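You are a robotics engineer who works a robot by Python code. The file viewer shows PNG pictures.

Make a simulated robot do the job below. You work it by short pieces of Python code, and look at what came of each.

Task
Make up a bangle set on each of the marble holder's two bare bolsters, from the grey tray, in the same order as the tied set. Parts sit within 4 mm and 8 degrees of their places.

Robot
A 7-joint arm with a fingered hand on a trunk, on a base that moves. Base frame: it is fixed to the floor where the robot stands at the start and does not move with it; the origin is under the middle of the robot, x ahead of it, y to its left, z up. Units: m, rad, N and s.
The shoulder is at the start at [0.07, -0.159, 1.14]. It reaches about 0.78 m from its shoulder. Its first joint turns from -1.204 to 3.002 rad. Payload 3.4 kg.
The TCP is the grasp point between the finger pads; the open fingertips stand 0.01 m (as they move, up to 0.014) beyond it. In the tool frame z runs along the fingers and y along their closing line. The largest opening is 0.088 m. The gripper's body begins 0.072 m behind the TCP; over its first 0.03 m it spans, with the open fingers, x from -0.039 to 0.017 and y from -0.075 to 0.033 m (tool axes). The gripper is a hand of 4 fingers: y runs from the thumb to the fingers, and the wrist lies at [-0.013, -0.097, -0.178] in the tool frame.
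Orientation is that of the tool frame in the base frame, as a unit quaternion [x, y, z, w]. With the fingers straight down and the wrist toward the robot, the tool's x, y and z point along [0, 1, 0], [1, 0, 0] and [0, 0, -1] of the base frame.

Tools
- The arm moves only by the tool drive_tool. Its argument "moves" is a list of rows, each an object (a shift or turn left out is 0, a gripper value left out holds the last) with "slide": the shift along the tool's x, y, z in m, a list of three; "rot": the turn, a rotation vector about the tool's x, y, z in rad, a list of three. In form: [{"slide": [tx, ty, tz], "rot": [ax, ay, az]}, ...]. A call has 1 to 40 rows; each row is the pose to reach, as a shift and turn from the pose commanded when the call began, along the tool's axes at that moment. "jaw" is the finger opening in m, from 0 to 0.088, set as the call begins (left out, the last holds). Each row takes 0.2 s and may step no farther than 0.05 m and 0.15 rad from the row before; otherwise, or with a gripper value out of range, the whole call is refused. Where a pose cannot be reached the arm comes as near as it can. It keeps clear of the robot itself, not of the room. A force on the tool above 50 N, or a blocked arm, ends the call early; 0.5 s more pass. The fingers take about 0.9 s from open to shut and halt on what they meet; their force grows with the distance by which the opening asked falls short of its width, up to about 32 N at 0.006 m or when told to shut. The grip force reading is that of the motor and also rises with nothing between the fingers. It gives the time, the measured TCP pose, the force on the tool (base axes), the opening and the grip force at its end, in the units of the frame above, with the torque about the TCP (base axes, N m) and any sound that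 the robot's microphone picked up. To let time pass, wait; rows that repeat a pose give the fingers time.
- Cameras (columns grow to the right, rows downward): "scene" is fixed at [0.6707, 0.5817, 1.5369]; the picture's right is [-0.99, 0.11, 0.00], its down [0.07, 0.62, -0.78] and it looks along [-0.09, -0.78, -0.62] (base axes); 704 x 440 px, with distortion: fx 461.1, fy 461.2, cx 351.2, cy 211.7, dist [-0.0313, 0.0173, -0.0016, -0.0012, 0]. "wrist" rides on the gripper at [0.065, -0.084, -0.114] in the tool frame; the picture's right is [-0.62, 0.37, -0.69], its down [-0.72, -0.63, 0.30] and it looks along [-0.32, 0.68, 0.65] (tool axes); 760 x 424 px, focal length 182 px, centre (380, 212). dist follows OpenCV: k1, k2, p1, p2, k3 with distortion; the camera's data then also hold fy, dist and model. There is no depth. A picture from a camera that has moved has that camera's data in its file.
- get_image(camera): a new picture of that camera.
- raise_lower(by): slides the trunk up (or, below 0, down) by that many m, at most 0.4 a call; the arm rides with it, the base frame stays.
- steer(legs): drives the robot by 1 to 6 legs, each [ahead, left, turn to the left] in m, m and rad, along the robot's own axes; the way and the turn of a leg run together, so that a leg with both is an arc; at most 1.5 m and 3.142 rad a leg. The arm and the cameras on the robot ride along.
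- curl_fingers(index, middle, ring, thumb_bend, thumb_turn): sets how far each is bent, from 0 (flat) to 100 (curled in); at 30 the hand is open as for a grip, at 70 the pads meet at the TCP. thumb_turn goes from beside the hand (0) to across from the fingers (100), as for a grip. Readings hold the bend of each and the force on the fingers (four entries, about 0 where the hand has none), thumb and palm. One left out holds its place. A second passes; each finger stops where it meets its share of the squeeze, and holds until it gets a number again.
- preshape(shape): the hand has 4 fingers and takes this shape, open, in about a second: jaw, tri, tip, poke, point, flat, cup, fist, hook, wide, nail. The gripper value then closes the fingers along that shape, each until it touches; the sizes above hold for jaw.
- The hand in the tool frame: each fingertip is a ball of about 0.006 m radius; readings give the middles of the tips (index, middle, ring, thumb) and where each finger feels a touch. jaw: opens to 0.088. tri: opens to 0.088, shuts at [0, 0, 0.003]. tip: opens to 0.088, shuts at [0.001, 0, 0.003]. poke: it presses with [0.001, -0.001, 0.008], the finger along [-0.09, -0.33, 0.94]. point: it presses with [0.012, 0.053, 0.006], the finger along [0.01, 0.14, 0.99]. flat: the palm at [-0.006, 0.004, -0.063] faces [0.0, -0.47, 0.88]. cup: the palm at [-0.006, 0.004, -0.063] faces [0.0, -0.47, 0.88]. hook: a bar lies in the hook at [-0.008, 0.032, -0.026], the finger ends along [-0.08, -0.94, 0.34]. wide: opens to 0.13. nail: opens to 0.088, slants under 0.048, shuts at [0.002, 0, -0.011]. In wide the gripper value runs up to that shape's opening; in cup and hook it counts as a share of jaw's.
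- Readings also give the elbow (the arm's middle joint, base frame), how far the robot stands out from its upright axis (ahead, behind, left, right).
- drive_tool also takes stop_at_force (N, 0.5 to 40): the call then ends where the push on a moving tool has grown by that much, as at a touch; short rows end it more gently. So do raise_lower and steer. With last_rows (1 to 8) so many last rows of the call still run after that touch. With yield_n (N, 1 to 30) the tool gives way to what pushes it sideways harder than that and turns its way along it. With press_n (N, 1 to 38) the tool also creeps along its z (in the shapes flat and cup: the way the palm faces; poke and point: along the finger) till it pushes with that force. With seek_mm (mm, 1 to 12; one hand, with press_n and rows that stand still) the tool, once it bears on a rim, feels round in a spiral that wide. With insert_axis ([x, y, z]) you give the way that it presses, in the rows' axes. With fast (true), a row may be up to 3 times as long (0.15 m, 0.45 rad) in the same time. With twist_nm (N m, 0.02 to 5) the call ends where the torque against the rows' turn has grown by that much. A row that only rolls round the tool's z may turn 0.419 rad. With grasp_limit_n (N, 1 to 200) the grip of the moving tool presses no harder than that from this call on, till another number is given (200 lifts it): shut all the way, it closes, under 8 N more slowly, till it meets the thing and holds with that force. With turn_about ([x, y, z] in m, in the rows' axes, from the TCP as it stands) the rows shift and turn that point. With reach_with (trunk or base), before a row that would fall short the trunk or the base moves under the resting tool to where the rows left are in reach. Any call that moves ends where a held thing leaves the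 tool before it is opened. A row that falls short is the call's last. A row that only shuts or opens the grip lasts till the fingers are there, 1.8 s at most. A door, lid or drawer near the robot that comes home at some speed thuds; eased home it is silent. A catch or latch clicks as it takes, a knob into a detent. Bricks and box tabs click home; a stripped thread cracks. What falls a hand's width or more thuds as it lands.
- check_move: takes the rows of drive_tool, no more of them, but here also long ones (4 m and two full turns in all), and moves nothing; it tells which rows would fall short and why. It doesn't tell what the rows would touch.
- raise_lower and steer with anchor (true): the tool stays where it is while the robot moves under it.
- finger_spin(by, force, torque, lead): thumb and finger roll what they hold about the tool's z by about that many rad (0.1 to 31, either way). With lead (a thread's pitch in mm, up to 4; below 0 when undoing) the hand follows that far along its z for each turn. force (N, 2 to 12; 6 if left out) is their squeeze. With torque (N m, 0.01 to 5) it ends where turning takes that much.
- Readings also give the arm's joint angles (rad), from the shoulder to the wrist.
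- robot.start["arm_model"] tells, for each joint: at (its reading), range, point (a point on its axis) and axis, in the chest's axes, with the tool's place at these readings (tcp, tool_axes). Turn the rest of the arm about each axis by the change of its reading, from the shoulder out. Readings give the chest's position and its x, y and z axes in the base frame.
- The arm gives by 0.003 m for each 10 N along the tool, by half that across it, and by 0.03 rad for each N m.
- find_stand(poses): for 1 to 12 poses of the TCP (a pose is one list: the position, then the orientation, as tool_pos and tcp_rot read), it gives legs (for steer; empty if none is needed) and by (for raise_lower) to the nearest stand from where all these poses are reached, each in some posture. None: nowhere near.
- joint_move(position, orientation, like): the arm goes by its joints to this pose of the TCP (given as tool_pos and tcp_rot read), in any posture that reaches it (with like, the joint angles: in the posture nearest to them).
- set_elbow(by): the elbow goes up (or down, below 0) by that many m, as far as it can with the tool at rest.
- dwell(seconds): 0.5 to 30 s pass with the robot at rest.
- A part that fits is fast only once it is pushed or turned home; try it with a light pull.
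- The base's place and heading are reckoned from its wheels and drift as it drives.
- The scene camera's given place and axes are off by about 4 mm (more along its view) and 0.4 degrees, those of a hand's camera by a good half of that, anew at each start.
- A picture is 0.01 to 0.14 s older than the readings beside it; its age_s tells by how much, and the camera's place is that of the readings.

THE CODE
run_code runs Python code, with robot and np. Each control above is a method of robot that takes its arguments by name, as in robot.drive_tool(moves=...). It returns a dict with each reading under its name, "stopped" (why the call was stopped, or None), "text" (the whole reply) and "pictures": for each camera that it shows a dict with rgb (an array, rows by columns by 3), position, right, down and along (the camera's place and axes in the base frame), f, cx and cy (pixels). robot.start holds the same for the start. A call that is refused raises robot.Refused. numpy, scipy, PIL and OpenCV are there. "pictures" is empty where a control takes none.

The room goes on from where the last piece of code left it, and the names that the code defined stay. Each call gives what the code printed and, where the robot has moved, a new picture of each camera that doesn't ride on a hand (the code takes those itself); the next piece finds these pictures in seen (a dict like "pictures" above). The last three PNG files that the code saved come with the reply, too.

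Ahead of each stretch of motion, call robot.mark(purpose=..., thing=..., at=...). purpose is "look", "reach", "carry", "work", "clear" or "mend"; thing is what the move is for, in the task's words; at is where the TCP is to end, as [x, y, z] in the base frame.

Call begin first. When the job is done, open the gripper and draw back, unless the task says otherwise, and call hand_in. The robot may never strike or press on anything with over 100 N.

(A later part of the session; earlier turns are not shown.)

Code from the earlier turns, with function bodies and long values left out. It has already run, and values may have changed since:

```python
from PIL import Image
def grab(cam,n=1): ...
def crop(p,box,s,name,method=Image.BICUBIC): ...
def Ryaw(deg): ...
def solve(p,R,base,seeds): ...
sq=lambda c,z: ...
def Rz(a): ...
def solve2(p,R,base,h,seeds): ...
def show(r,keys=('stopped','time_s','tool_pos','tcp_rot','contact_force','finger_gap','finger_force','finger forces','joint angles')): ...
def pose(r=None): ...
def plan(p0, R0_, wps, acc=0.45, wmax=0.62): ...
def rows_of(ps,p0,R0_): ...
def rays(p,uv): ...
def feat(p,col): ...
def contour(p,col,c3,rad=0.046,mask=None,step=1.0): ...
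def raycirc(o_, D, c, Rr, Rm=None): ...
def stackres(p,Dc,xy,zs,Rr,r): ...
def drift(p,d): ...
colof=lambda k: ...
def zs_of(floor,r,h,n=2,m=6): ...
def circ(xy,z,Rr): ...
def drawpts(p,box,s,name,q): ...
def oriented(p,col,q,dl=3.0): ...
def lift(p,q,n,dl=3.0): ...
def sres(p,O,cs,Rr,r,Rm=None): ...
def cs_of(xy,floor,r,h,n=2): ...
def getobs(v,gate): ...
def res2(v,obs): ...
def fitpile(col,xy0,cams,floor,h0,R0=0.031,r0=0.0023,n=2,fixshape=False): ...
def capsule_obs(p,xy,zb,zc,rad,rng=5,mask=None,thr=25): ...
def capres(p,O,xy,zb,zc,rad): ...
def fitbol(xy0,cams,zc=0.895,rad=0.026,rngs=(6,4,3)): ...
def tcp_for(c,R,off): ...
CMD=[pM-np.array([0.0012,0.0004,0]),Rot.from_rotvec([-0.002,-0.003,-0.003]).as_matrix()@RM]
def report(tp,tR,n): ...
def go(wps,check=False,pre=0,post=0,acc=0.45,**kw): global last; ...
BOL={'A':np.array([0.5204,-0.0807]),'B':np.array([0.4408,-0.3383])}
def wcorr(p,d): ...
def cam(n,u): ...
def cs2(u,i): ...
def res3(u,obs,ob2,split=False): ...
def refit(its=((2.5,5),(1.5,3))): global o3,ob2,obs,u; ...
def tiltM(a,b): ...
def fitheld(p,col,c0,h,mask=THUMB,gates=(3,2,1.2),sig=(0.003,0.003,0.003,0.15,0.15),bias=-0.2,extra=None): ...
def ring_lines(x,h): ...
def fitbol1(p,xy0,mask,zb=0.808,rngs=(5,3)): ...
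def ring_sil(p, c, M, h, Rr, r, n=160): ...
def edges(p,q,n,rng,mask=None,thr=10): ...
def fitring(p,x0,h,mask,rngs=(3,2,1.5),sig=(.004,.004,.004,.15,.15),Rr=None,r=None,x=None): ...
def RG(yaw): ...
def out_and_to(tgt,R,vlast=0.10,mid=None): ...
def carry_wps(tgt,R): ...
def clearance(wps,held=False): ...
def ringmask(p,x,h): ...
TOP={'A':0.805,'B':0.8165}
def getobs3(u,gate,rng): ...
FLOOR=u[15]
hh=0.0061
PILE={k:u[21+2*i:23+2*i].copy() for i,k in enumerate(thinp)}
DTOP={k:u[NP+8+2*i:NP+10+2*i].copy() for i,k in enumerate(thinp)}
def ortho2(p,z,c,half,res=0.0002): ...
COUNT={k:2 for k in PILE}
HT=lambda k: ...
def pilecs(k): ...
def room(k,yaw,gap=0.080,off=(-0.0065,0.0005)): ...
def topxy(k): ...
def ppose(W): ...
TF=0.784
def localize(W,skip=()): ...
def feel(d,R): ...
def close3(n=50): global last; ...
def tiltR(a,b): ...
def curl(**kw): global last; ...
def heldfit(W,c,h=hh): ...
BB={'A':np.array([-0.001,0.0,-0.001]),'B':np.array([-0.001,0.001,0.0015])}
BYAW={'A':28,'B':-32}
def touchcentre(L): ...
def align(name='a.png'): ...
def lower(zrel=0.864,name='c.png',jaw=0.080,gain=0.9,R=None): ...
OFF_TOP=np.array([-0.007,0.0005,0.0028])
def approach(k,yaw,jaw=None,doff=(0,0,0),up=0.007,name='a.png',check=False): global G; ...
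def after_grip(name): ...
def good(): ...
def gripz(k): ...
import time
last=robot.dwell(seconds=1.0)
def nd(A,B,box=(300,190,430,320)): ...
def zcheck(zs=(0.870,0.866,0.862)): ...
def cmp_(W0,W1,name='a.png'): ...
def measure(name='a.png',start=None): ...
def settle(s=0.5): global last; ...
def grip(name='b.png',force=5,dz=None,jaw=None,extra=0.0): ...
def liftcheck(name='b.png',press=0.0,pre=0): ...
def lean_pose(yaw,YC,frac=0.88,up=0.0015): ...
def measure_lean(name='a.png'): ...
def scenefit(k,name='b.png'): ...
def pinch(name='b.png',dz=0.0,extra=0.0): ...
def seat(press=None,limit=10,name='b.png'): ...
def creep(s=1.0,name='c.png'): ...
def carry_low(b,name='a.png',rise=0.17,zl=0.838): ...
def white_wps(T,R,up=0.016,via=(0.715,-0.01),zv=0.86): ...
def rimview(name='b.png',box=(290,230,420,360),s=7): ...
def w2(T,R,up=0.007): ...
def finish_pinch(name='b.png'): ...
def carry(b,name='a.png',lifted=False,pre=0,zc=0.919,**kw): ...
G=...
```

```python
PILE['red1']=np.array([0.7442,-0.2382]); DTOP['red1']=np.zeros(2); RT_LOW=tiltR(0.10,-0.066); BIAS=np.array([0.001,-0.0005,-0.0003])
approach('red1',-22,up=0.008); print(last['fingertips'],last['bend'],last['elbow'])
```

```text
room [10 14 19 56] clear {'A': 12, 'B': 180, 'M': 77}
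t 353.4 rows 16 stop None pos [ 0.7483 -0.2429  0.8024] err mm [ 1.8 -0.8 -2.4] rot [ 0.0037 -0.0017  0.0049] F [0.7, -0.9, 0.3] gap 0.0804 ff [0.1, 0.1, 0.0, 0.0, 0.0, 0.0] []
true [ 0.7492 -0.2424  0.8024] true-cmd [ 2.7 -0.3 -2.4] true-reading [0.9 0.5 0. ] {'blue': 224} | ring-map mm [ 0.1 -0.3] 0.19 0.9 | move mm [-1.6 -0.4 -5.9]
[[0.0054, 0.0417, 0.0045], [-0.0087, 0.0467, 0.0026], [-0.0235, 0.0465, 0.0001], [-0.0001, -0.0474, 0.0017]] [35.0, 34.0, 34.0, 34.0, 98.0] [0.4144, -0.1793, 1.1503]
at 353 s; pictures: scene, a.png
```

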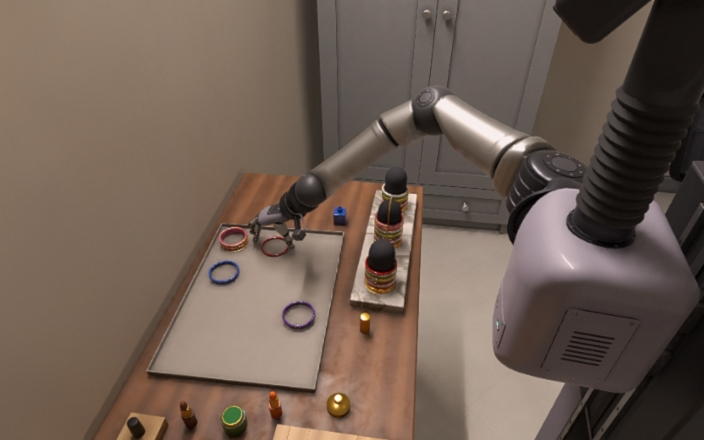

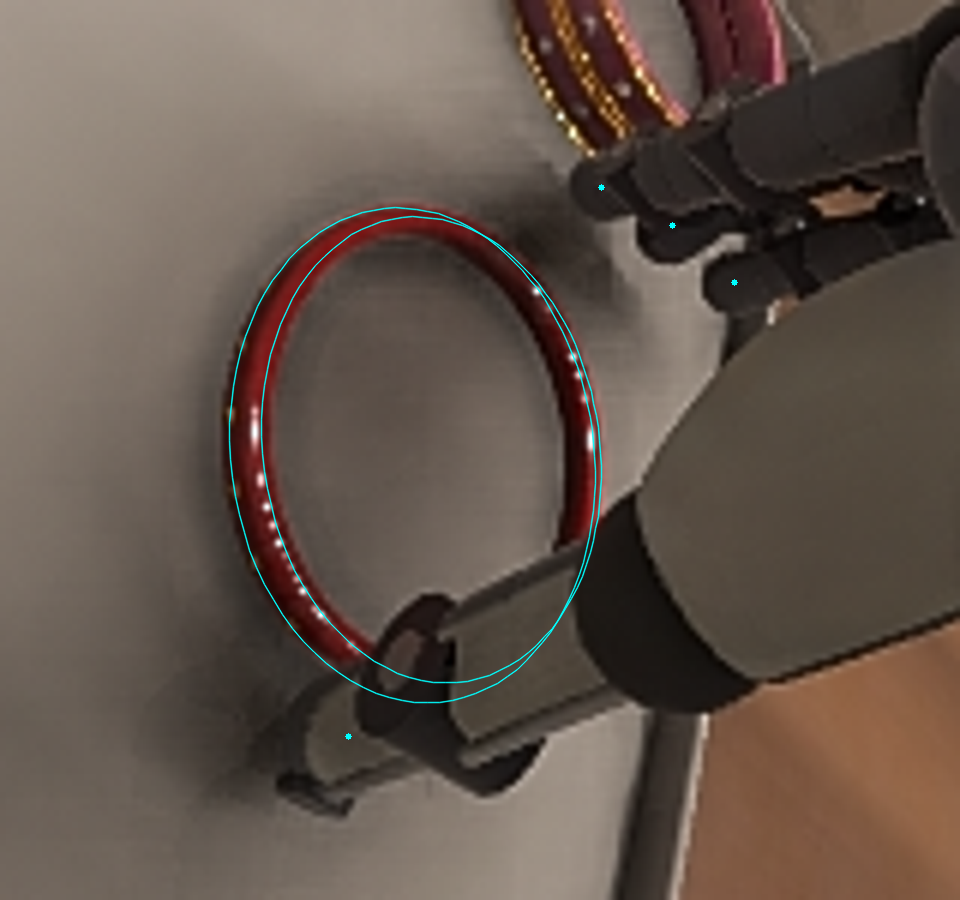

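```python
d=G['d']; xt=np.r_[(G['R']@[1,0,0])[:2],0]; yt=np.r_[(G['R']@[0,1,0])[:2],0]; dx=d@xt*1.0
p1=CMD[0]+xt*dx-0.0003*yt+[0,0,d[2]+0.0004]; p2=p1+0.0026*yt-[0,0,0.0003]
go([(p1,CMD[1],0.02,0.001),(p2,CMD[1],0.012,0)],grasp_limit_n=10); print(last['fingertips'])
measure(start=G['xy']); Rm=ppose(G['W'])[1]; dn=Rm.T@[0,0,-1.]; hs=G['Pt'][2]-np.array(last['fingertips'])@dn-TF; print(dn,(hs*1000).round(1),'ring in tool',Rm.T@(np.r_[G['xy'],FLOOR+hh/2]-G['Pt']))
if max(last['finger forces'])<0.9 and G['Pt'][2]<0.7971:
    curl(index=60)
    if touchcentre(last) is not None: after_grip('b.png')
    else: crop(grab('wrist',3),(300,190,430,320),5,'b.png')
```

```text
t 354.5 rows 3 stop None pos [ 0.7501 -0.2443  0.7966] err mm [ 1.9 -0.4 -2.4] rot [ 0.0037 -0.0017  0.0049] F [0.3, -0.2, 0.0] gap 0.0804 ff [0.0, 0.0, 0.1, 0.0, 0.0, 0.0] []
[[0.0054, 0.0417, 0.0045], [-0.0087, 0.0467, 0.0026], [-0.0235, 0.0465, 0.0001], [-0.0001, -0.0474, 0.0017]]
true [ 0.7504 -0.2443  0.7972] true-cmd [ 2.1 -0.5 -1.8] true-reading [ 0.3 -0.   0.6] {'blue': 231} | ring-map mm [-0.1 -0.2] 0.2 0.89 | move mm [-2.9  1.5 -0.7]
[ 0.0944 -0.0654  0.9934] [11.  14.5 18.4  8.4] ring in tool [ 0.004  -0.0085  0.0075]
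at 355 s; pictures: scene, a.png
```

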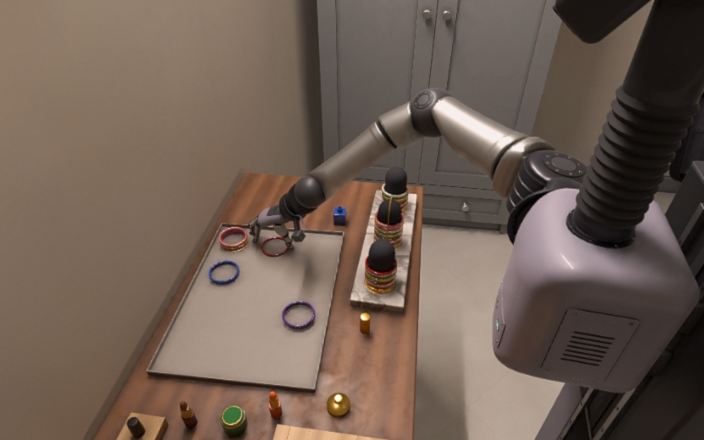

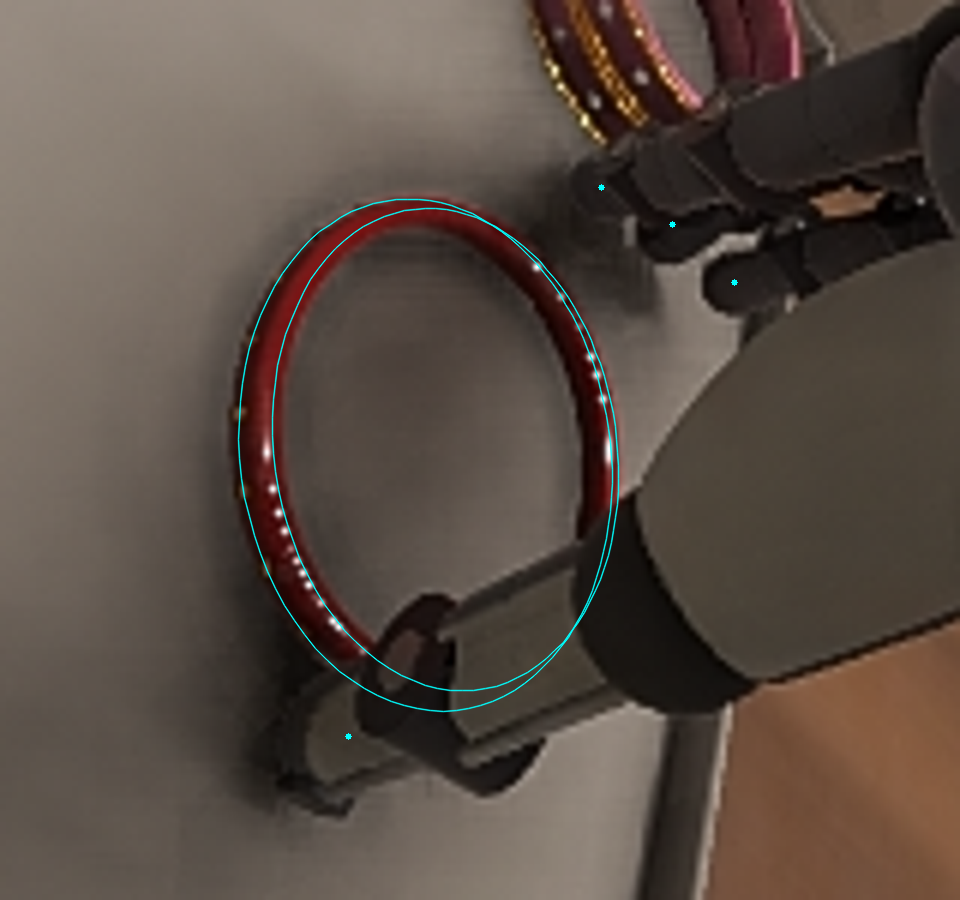

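```python
go([(CMD[0]+[0,0,-0.0013],CMD[1],0.02,0)])
curl(index=60)
if touchcentre(last) is not None: after_grip('b.png')
else: crop(grab('wrist',3),(300,190,430,320),5,'b.png')
```

```text
t 355.2 rows 1 stop None pos [ 0.7487 -0.2439  0.7968] err mm [ 0.5 -0.  -0.9] rot [ 0.0037 -0.0017  0.0049] F [0.1, -0.1, -0.2] gap 0.0804 ff [0.0, 0.1, 0.0, 0.0, 0.1, 0.0] []
t 356.2 rows 0 stop None pos [ 0.7501 -0.2447  0.797 ] err mm [ 1.9 -0.8 -0.7] rot [ 0.0037 -0.0017  0.0049] F [0.0, 0.7, -0.1] gap 0.0638 ff [0.0, 0.1, 0.0, 0.1, 0.0, 0.0] [('mean force', [0.36, -0.39, -0.14])]
bend [42.0, 34.0, 34.0, 34.0, 98.0] tips [[0.0058, 0.0316, 0.0057], [-0.0087, 0.0467, 0.0026], [-0.0235, 0.0465, 0.0001], [-0.0001, -0.0474, 0.0017]] motor 0.0
at 356 s; pictures: scene, b.png
```

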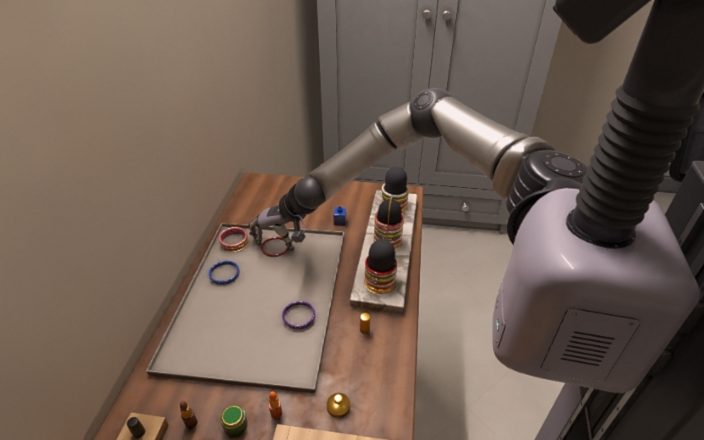

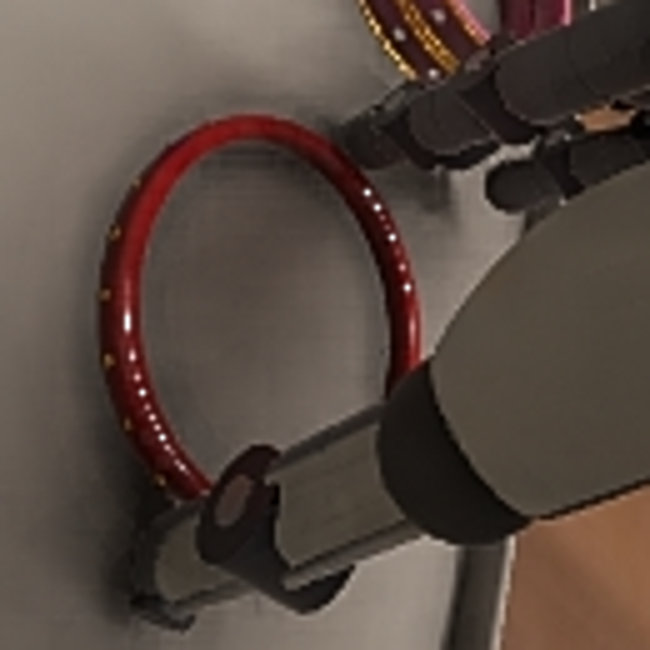

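```python
measure(start=G['xy']); Rm=ppose(G['W'])[1]; dn=Rm.T@[0,0,-1.]; hs=G['Pt'][2]-np.array(last['fingertips'])@dn-TF; print(dn,(hs*1000).round(1),'ring in tool',Rm.T@(np.r_[G['xy'],FLOOR+hh/2]-G['Pt']))
dz=-float(np.clip(min(hs[0],hs[3])-0.0060,0.0006,0.002)); print(dz)
go([(CMD[0]+[0,0,dz],CMD[1],0.02,0)],grasp_limit_n=26); print(last['fingertips'],last['bend'])
if touchcentre(last) is not None: after_grip('b.png')
else: crop(grab('wrist',3),(300,190,430,320),5,'b.png')
```

```text
true [ 0.7503 -0.2441  0.7968] true-cmd [ 2.1 -0.2 -0.9] true-reading [ 0.2  0.6 -0.2] {'blue': 232} | ring-map mm [-0.1 -0.6] 0.19 0.88 | move mm [-3.   1.  -0.3]
[ 0.096  -0.0663  0.9932] [ 8.7 14.2 18.1  8. ] ring in tool [ 0.0034 -0.0083  0.0072]
-0.002
t 357.1 rows 1 stop None pos [ 0.7497 -0.2449  0.7946] err mm [ 1.5 -1.  -1.1] rot [ 0.0037 -0.0017  0.0049] F [0.8, -0.5, 0.9] gap 0.0603 ff [3.0, 0.1, 0.0, 0.1, 3.0, 0.0] [('touch', [[0.0045, 0.0239, 0.0067], None, None, [0.0006, -0.0448, 0.0027]])]
[[0.005, 0.0262, 0.006], [-0.0087, 0.0467, 0.0026], [-0.0235, 0.0465, 0.0001], [0.0, -0.0491, 0.0015]] [49.0, 34.0, 34.0, 34.0, 98.0]
true [ 0.75   -0.2436  0.7951] tip centres above floor mm [ 6.3 12.3 16.2  6.4] contact below centre mm [0.8, None, None, 1.0] ring in tool [ 0.0031 -0.0108  0.0052]
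at 357 s; pictures: scene, a.png, b.png
```

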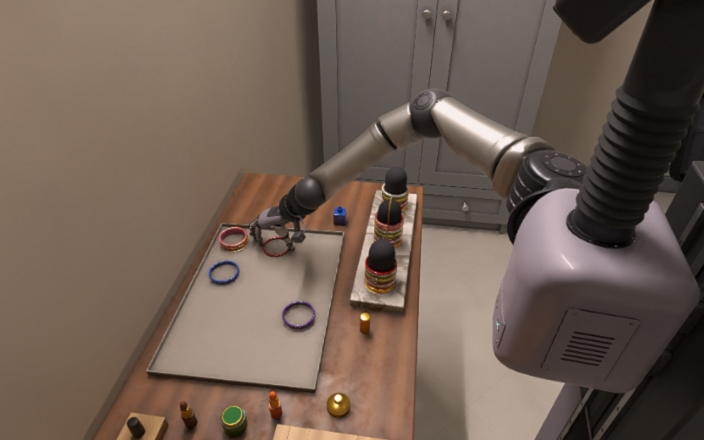

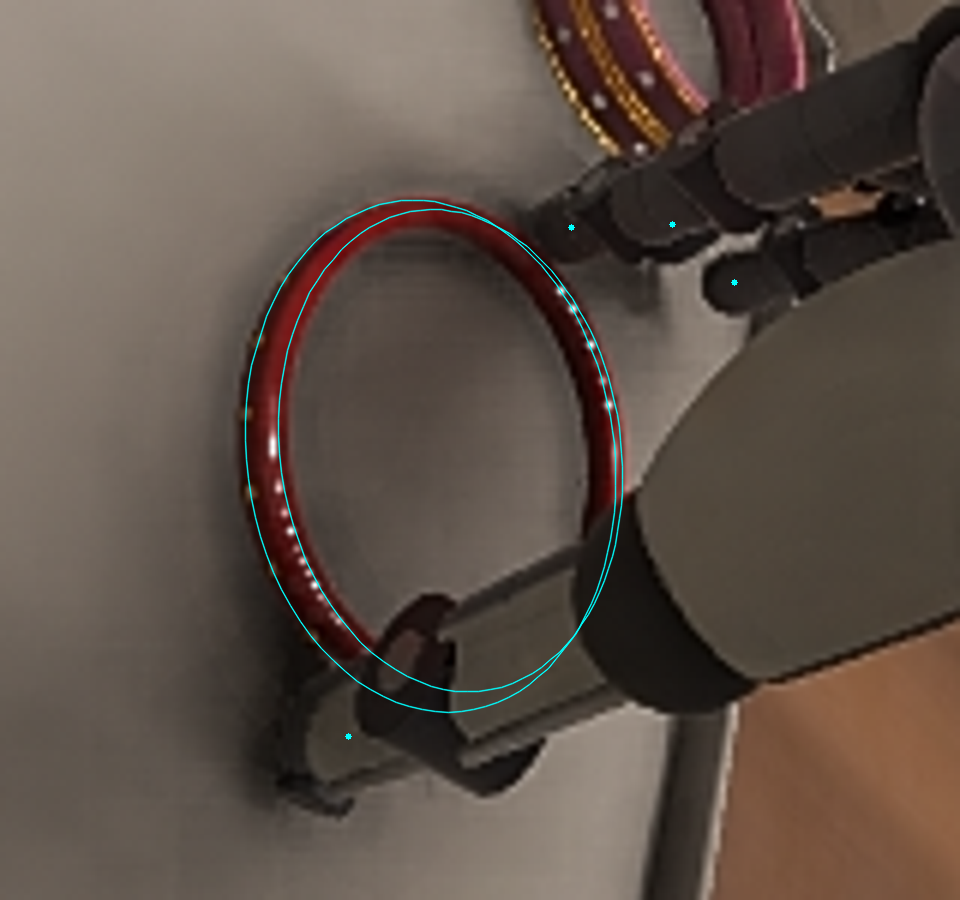

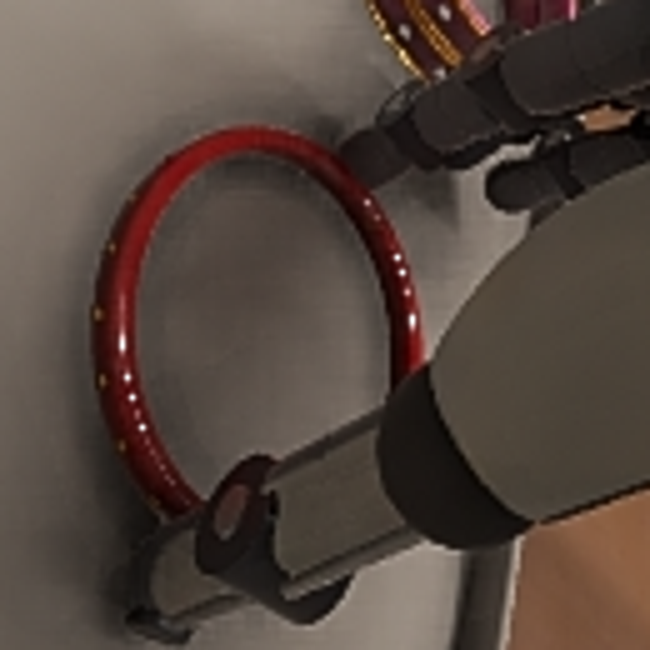

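```python
seat(press=0.0015,limit=12)
```

```text
b now -0.065 want -0.075 height 6.4 press 1.5
t 357.8 rows 1 stop None pos [ 0.7497 -0.2448  0.7945] err mm [ 1.5 -0.9  0.2] rot [0.0075 0.0002 0.0037] F [-0.7, -0.8, 2.8] gap 0.0599 ff [4.5, 0.0, 0.1, 0.1, 3.7, 0.1] [('touch', [[0.0064, 0.0222, 0.0067], None, None, [-0.0005, -0.0464, 0.0021]])]
[[0.005, 0.0239, 0.0063], [-0.0087, 0.0467, 0.0026], [-0.0235, 0.0465, 0.0001], [0.0003, -0.0508, 0.0001]] [51.0, 34.0, 34.0, 33.0, 98.0]
true [ 0.75   -0.2436  0.7953] tip centres above floor mm [ 6.3 12.9 16.8  7.4] contact below centre mm [0.7, None, None, 1.6] ring in tool [ 0.0032 -0.0124  0.0052]
at 358 s; pictures: scene, b.png
```

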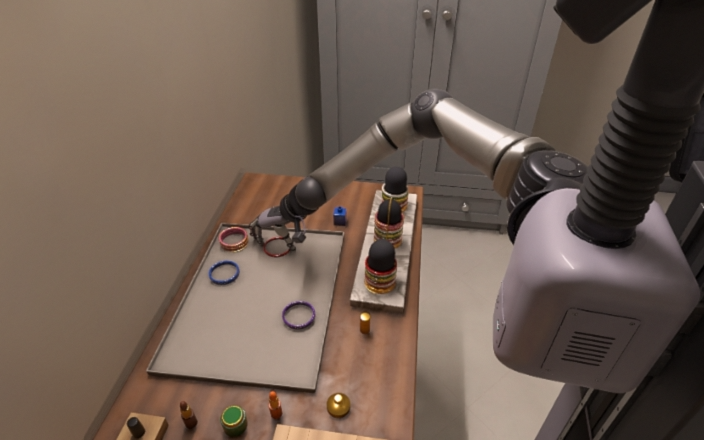

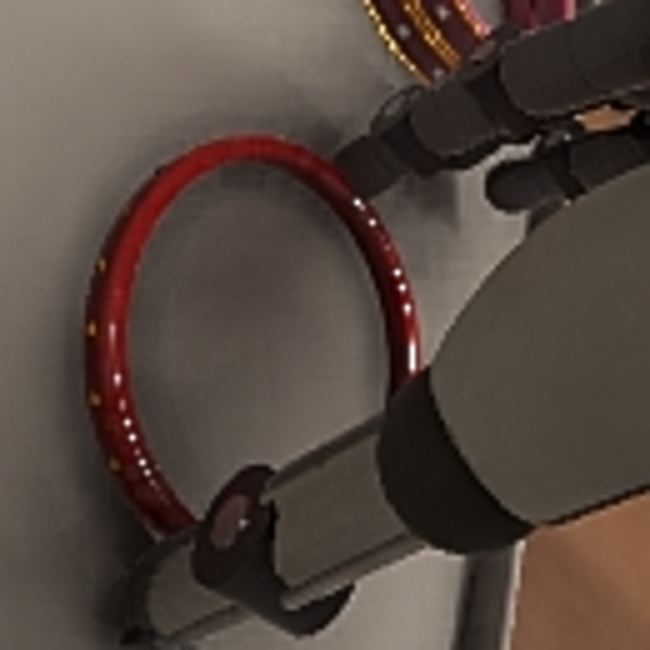

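```python
ok=liftcheck('b.png'); print(ok)
if touchcentre(last) is not None: creep(1.0)
```

```text
t 358.9 rows 3 stop None pos [ 0.7489 -0.2442  0.8042] err mm [ 0.7 -0.3 -2.1] rot [0.0074 0.0003 0.0065] F [0.0, 0.9, 0.0] gap 0.06 ff [3.1, 0.0, 0.1, 0.0, 3.0, 0.0] [('touch', [[0.0049, 0.0199, 0.0059], None, None, [-0.0005, -0.0457, 0.0017]])]
[[0.005, 0.0239, 0.0063], [-0.0087, 0.0467, 0.0026], [-0.0235, 0.0465, 0.0001], [-0.0012, -0.0504, 0.0014]] [51.0, 34.0, 34.0, 33.0, 98.0] below [-0.1, None, None, 0.0]
held (array([ 0.0021, -0.0129,  0.0072]), array([-0.009, -0.03 ]), 0.17, 0.86) tip centres above top edge mm (index, thumb) [0.7, 3.1]
[  2.1 -12.2   7.6] [-0.011 -0.03 ] 0.16 0.88
[  1.9 -12.4   8.1] [-0.011 -0.04 ] 0.16 0.86
False
settled 359.9 [3.1, 0.0, 0.1, 0.0, 3.0, 0.0] [[0.0049, 0.0197, 0.0052], None, None, [0.0, -0.0455, 0.0021]] [0.005, 0.0239, 0.0063] [-0.0012, -0.0504, 0.0014]
(array([ 0.0019, -0.0126,  0.0077]), array([-0.011, -0.037]), 0.17, 0.87)
(array([ 0.0019, -0.0125,  0.0078]), array([-0.012, -0.037]), 0.17, 0.86) 0.06 0.06
at 360 s; pictures: scene, b.png, a.png, c.png
```

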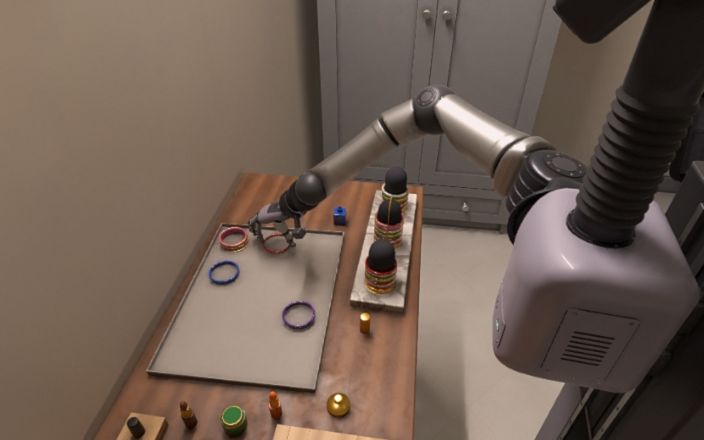

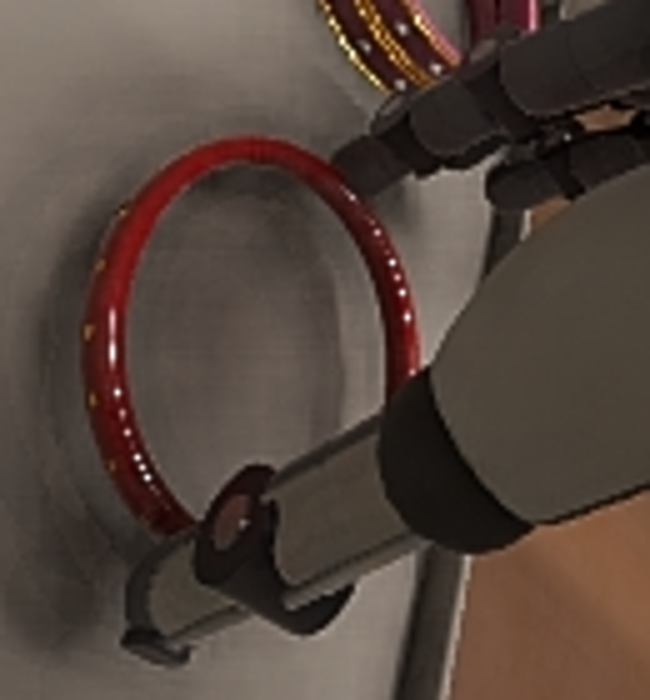

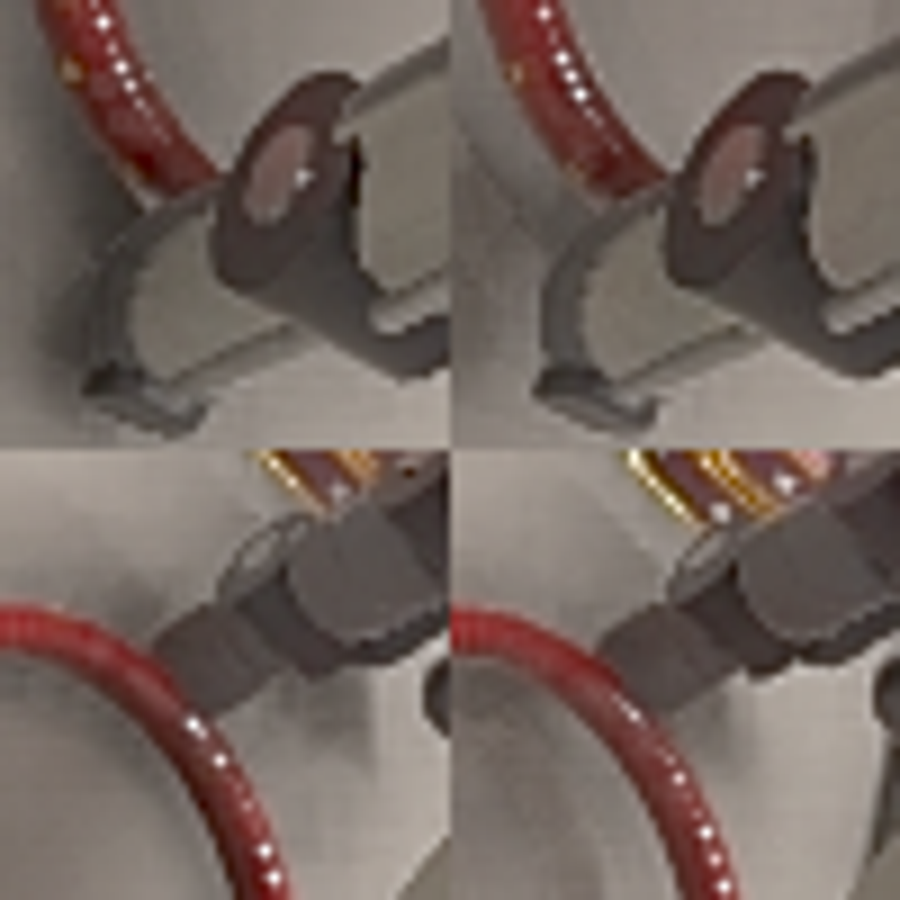

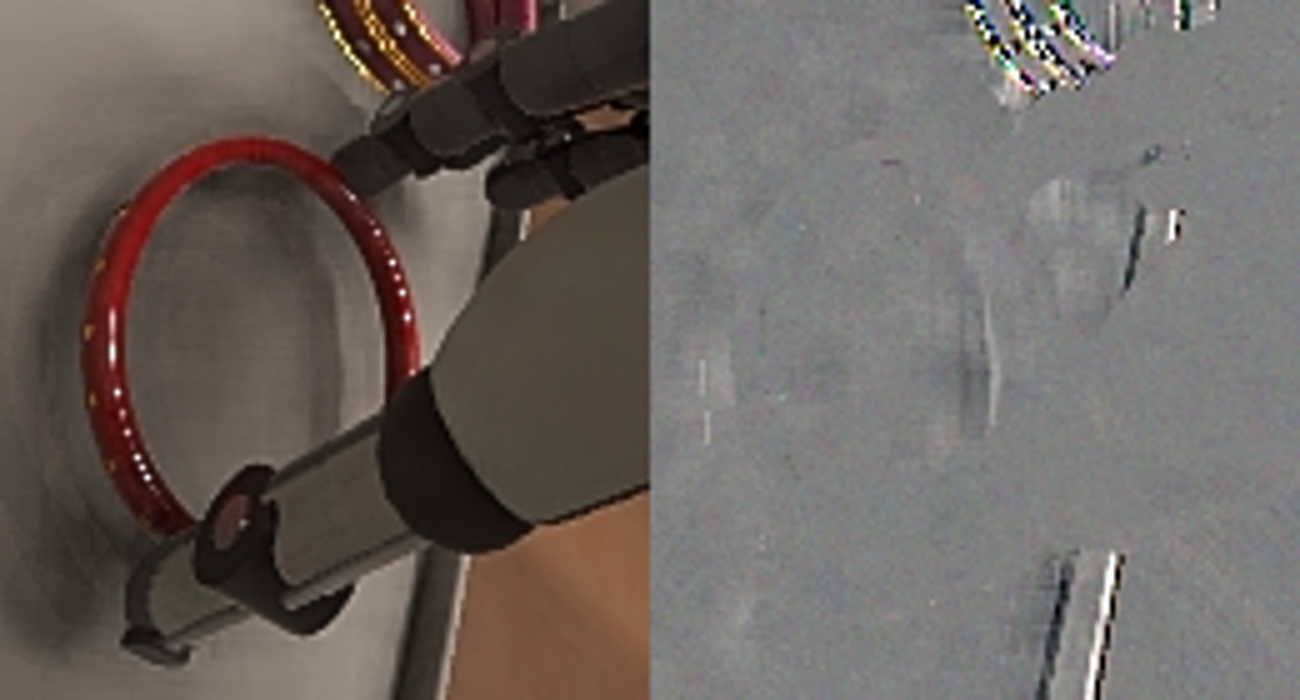

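```python
G['c']=np.array([0.0022,-0.0128,0.0068]); BB['B']=np.array([0.0018,-0.002,-0.003])
ok=carry_low('B',rise=0.21,zl=0.842); print(ok)
```

```text
clear {'A': 81, 'B': 3, 'M': 53} before the last leg {'A': 81, 'B': 23, 'M': 55}
t 363.7 rows 13 stop None pos [ 0.4486 -0.3473  0.9268] err mm [ 2.5 -4.  -3.1] rot [ 0.0042 -0.0066  0.0095] F [0.3, -0.3, 0.5] gap 0.0597 ff [3.0, 0.0, 0.0, 0.0, 2.9, 0.0] [('touch', [[0.005, 0.0205, 0.006], None, None, [-0.0001, -0.0456, 0.0021]])]
ring tool [ 0.0021 -0.0129  0.0075] tilt [-0.02 -0.05] touch c [ 0.0027 -0.0124] fit 0.17 0.85 | bolster [ 0.4373 -0.3376  0.8917] 22 | bolster-ring mm [-1.4  0.3] bias [ 3.3 -2.1 -2.8]
True
at 364 s; pictures: scene, a.png
```

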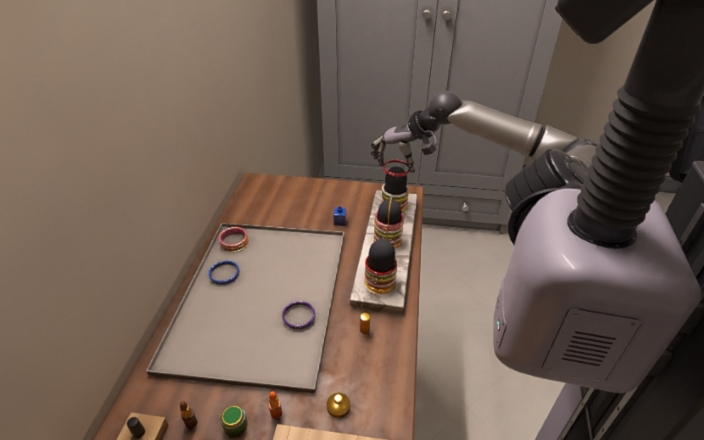

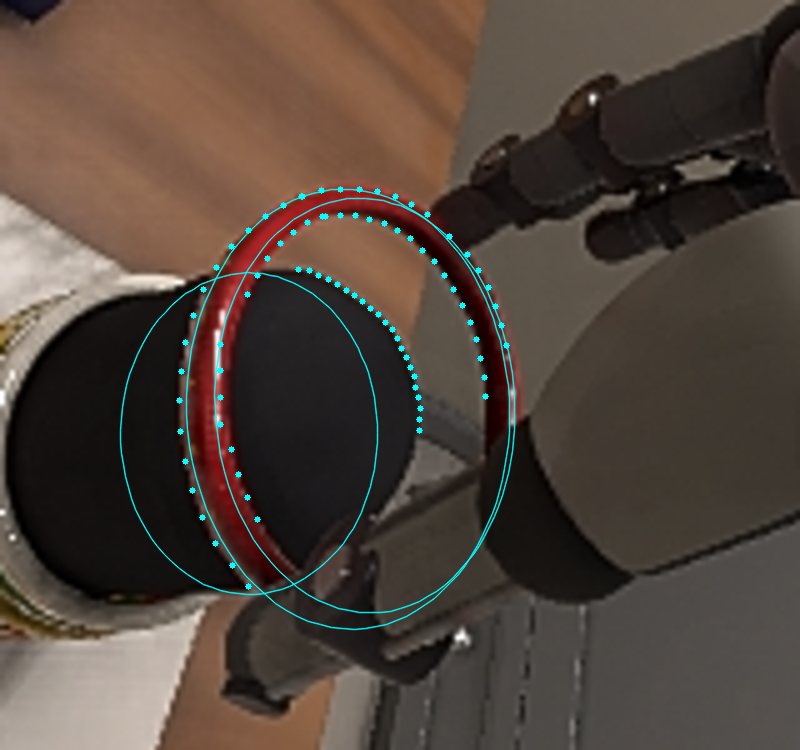

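```python
G['dal']=np.array([-0.0018,0.0006])
print(lower(0.876,jaw=0.088,gain=1.0)); print(TOP)
S=grab('scene',4); crop(S,(200,210,280,270),12,'a.png')
print(HT('pink'),gripz('pink')); xy=scenefit('pink')
for y in (-75,-68,-62,-56,40,48): print(y,room('pink',y,0.076,OFF_TOP[:2]))
```

```text
t 365.4 rows 6 stop None pos [ 0.4457 -0.3454  0.876 ] err mm [ 1.4 -2.7 -2.8] rot [ 0.0042 -0.0066  0.0095] F [0.2, -1.5, -0.2] gap 0.0597 ff [3.0, 0.0, 0.1, 0.0, 2.9, 0.0] [('touch', [[0.0043, 0.0201, 0.0059], None, None, [-0.0001, -0.0462, 0.0022]])]
low: bolster-ring mm [ 0.6 -1. ] 2 z 0.8763
t 370.6 rows 1 stop None pos [ 0.4458 -0.3454  0.8761] err mm [ 1.5 -2.7 -2.7] rot [ 0.0042 -0.0066  0.0095] F [-0.2, 0.2, -0.2] gap 0.082 ff [0.0, 0.1, 0.1, 0.0, 0.0, 0.0] [('mean force', [0.06, -0.05, -0.01])]
True
{'A': 0.8653, 'B': 0.8653}
0.0115 0.80125
pink [ 0.8413 -0.2674] vs map mm [0.7 0.3] 0.23 0.83
-75 [ 9  7  0 21]
-68 [ 6  9  1 24]
-62 [ 3 12  2 27]
-56 [ 1 10  4 31]
40 [25 13  2 14]
48 [23 18  6 10]
at 371 s; pictures: scene, c.png, a.png
```

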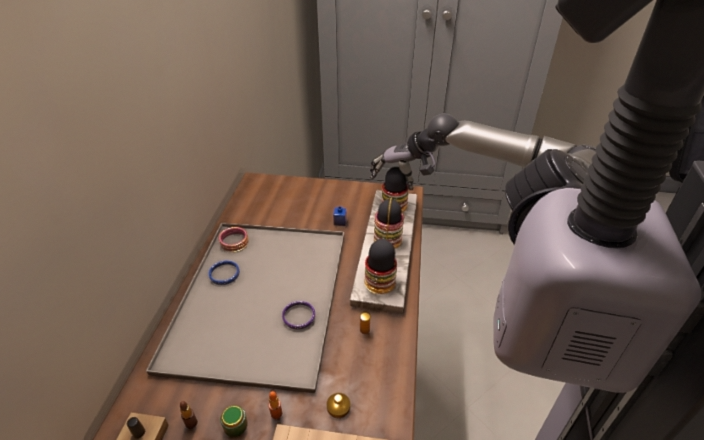

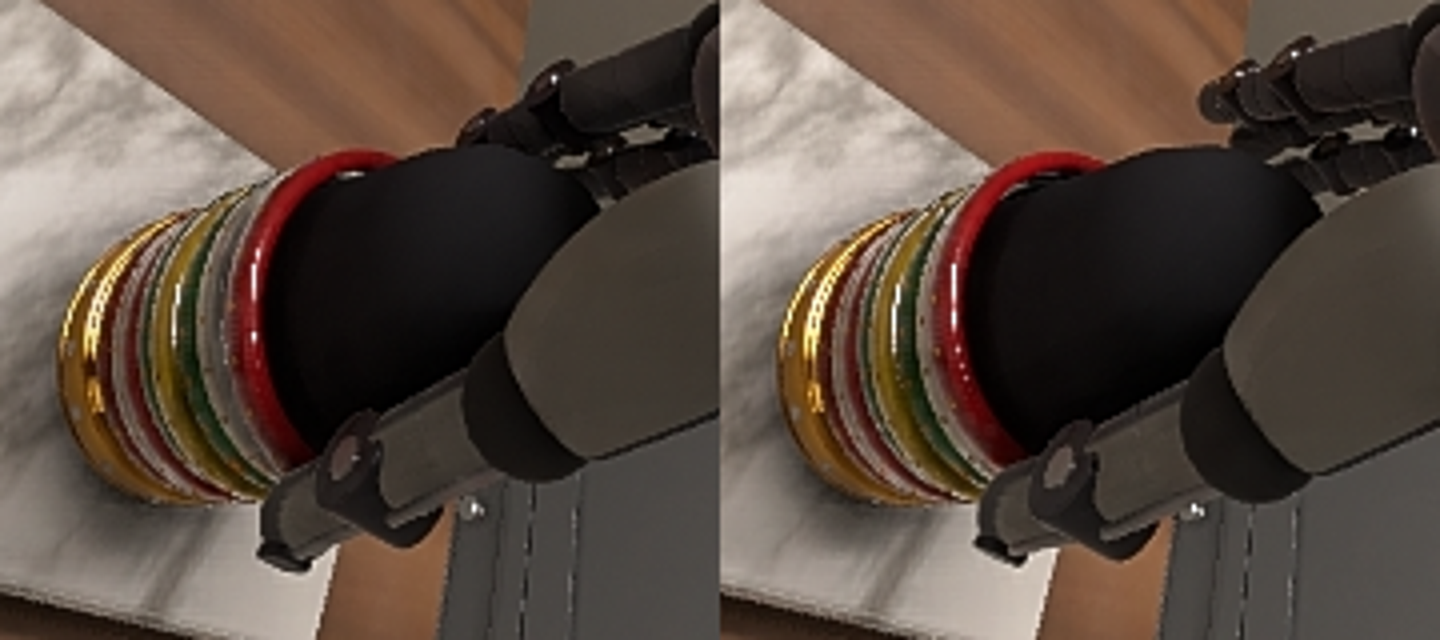

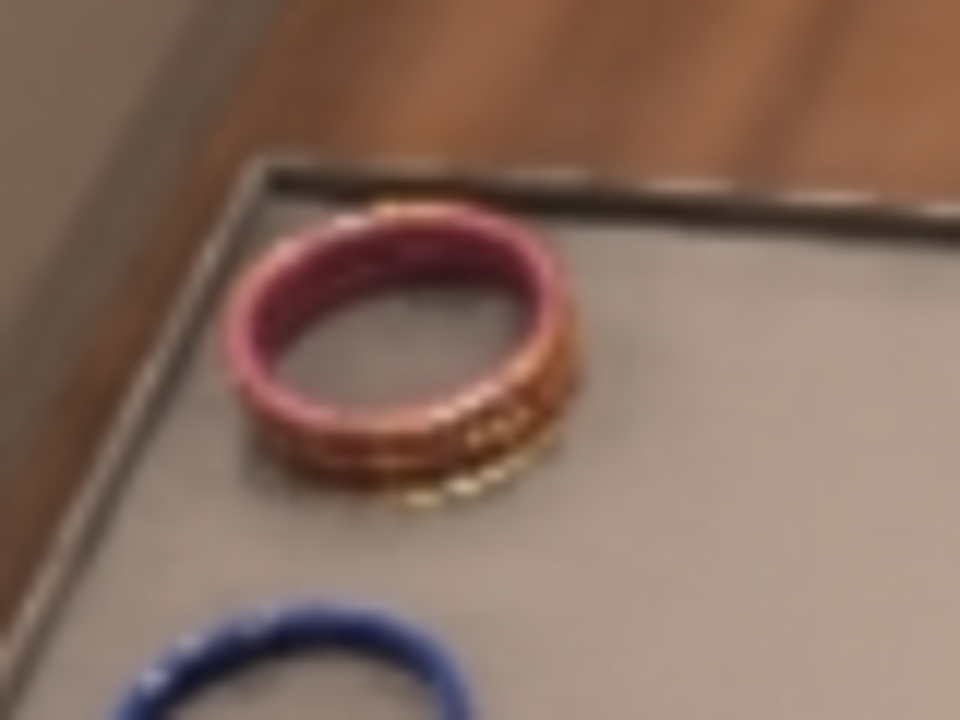

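```python
HPINK=0.0109
_HT=HT
def HT(k): return HPINK if k=='pink' else _HT(k)
_gripz=gripz
def gripz(k): return (TF+HPINK+0.0042 if COUNT[k]==2 else TF+0.0084) if k=='pink' else _gripz(k)
PILE['pink']=np.array([0.8408,-0.2677])
for y in (-62,):
    G0=G; approach('pink',y,doff=(0,0.0005,0),up=0.012,check=True); G=G0
print(last['fingertips'])
```

```text
room [ 2 11  1 26] clear {'A': 158, 'B': 4, 'M': 69}
17 every row is in reach
fingertips at the last pose, as now bent (base frame): [[0.875, -0.305, 0.801], [0.863, -0.311, 0.799], [0.85, -0.318, 0.8], [0.823, -0.219, 0.8]]
[[0.0047, 0.0503, 0.0019], [-0.0096, 0.0506, 0.0031], [-0.0243, 0.0502, 0.0], [0.0, -0.0499, 0.0003]]
at 373 s; pictures: scene
```

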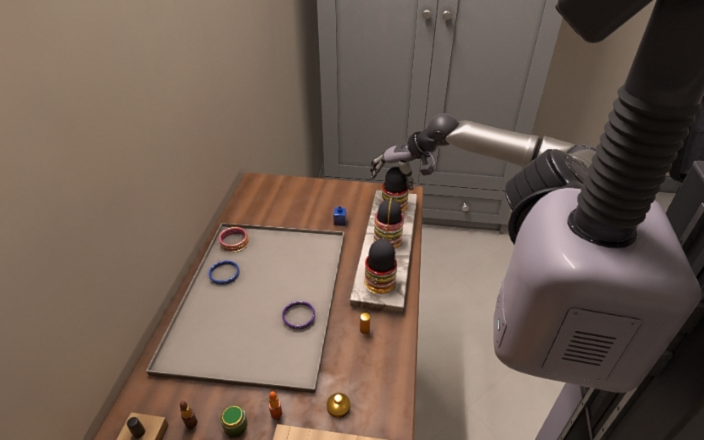

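```python
W1=grab('wrist',2); S1=grab('scene',3); time.sleep(0.4); W2=grab('wrist',2); S2=grab('scene',3)
a,b=nd(W1,W2,(260,180,440,340)); im=np.hstack([b,np.clip(128+4*(b-a),0,255)]).astype(np.uint8); Image.fromarray(im).resize((1440,640),Image.BICUBIC).save('a.png')
a,b=nd(S1,S2,(130,150,440,440)); im=np.hstack([b,np.clip(128+4*(b-a),0,255)]).astype(np.uint8); Image.fromarray(im).resize((1550,725),Image.BICUBIC).save('b.png')
```

```text
at 376 s; pictures: a.png, b.png
```

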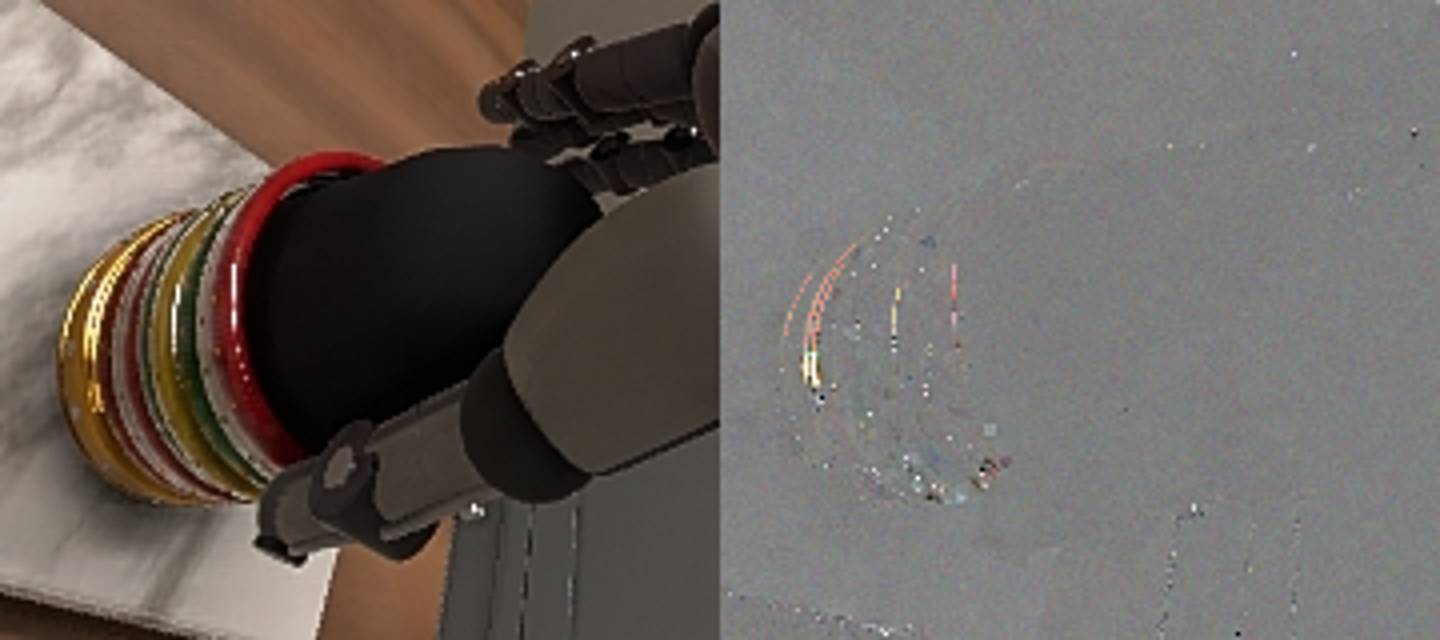

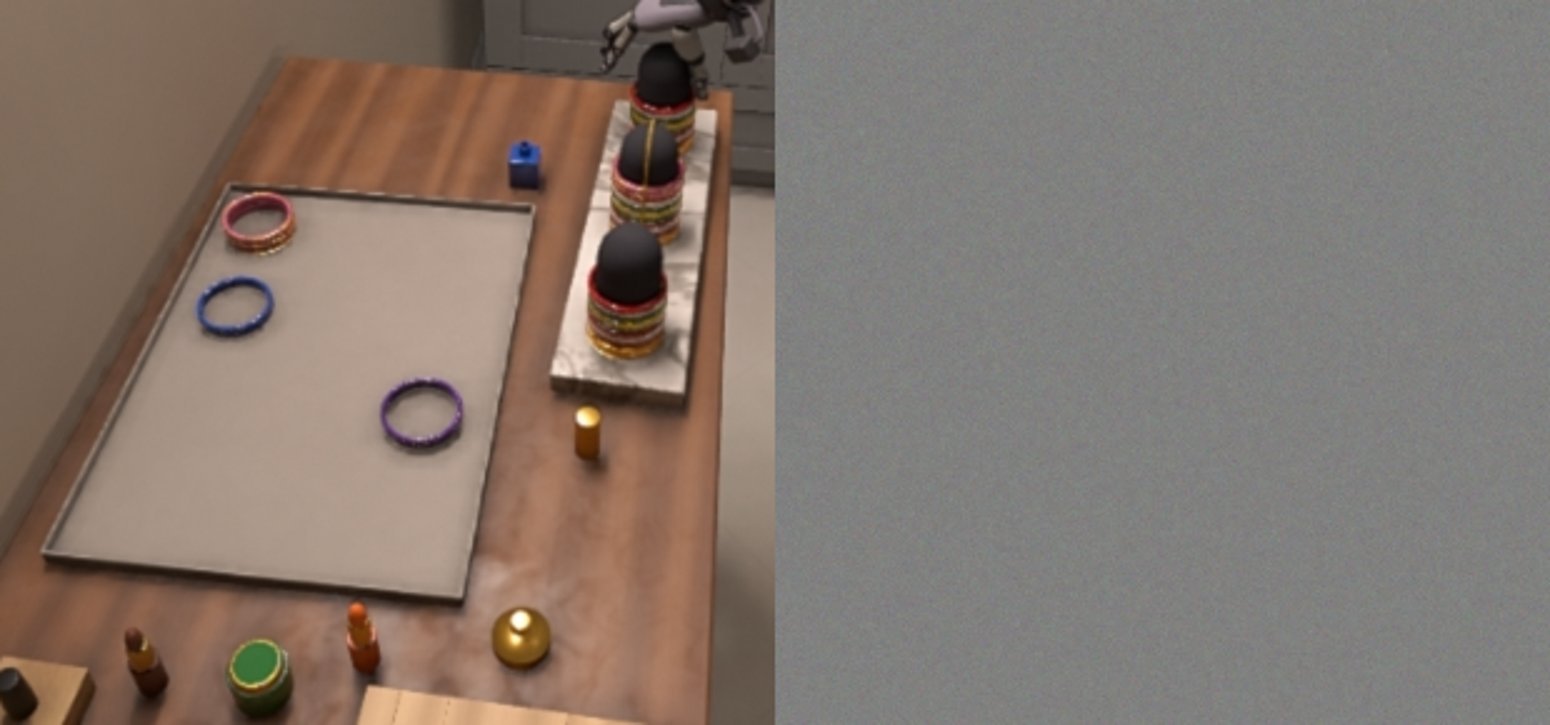

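```python
BIAS=np.array([0.0018,-0.0005,-0.001])
approach('pink',-62,doff=(0,0.0005,0),up=0.013); print(last['elbow'])
```

```text
room [ 2 11  1 26] clear {'A': 158, 'B': 4, 'M': 69}
t 380.7 rows 16 stop None pos [ 0.8459 -0.261   0.8155] err mm [ 1.5  2.1 -1. ] rot [ 0.0009 -0.0011  0.0047] F [0.4, -0.3, -0.2] gap 0.082 ff [0.0, 0.0, 0.0, 0.1, 0.0, 0.1] []
true [ 0.8464 -0.2614  0.8153] true-cmd [ 2.   1.7 -1.2] true-reading [ 0.5 -0.4 -0.2] {'blue': 496} | ring-map mm [ 0.3 -0.4] 0.52 0.62 | move mm [  0.1  -2.7 -12.8]
[0.5183, -0.108, 1.1097]
at 381 s; pictures: scene, a.png
```

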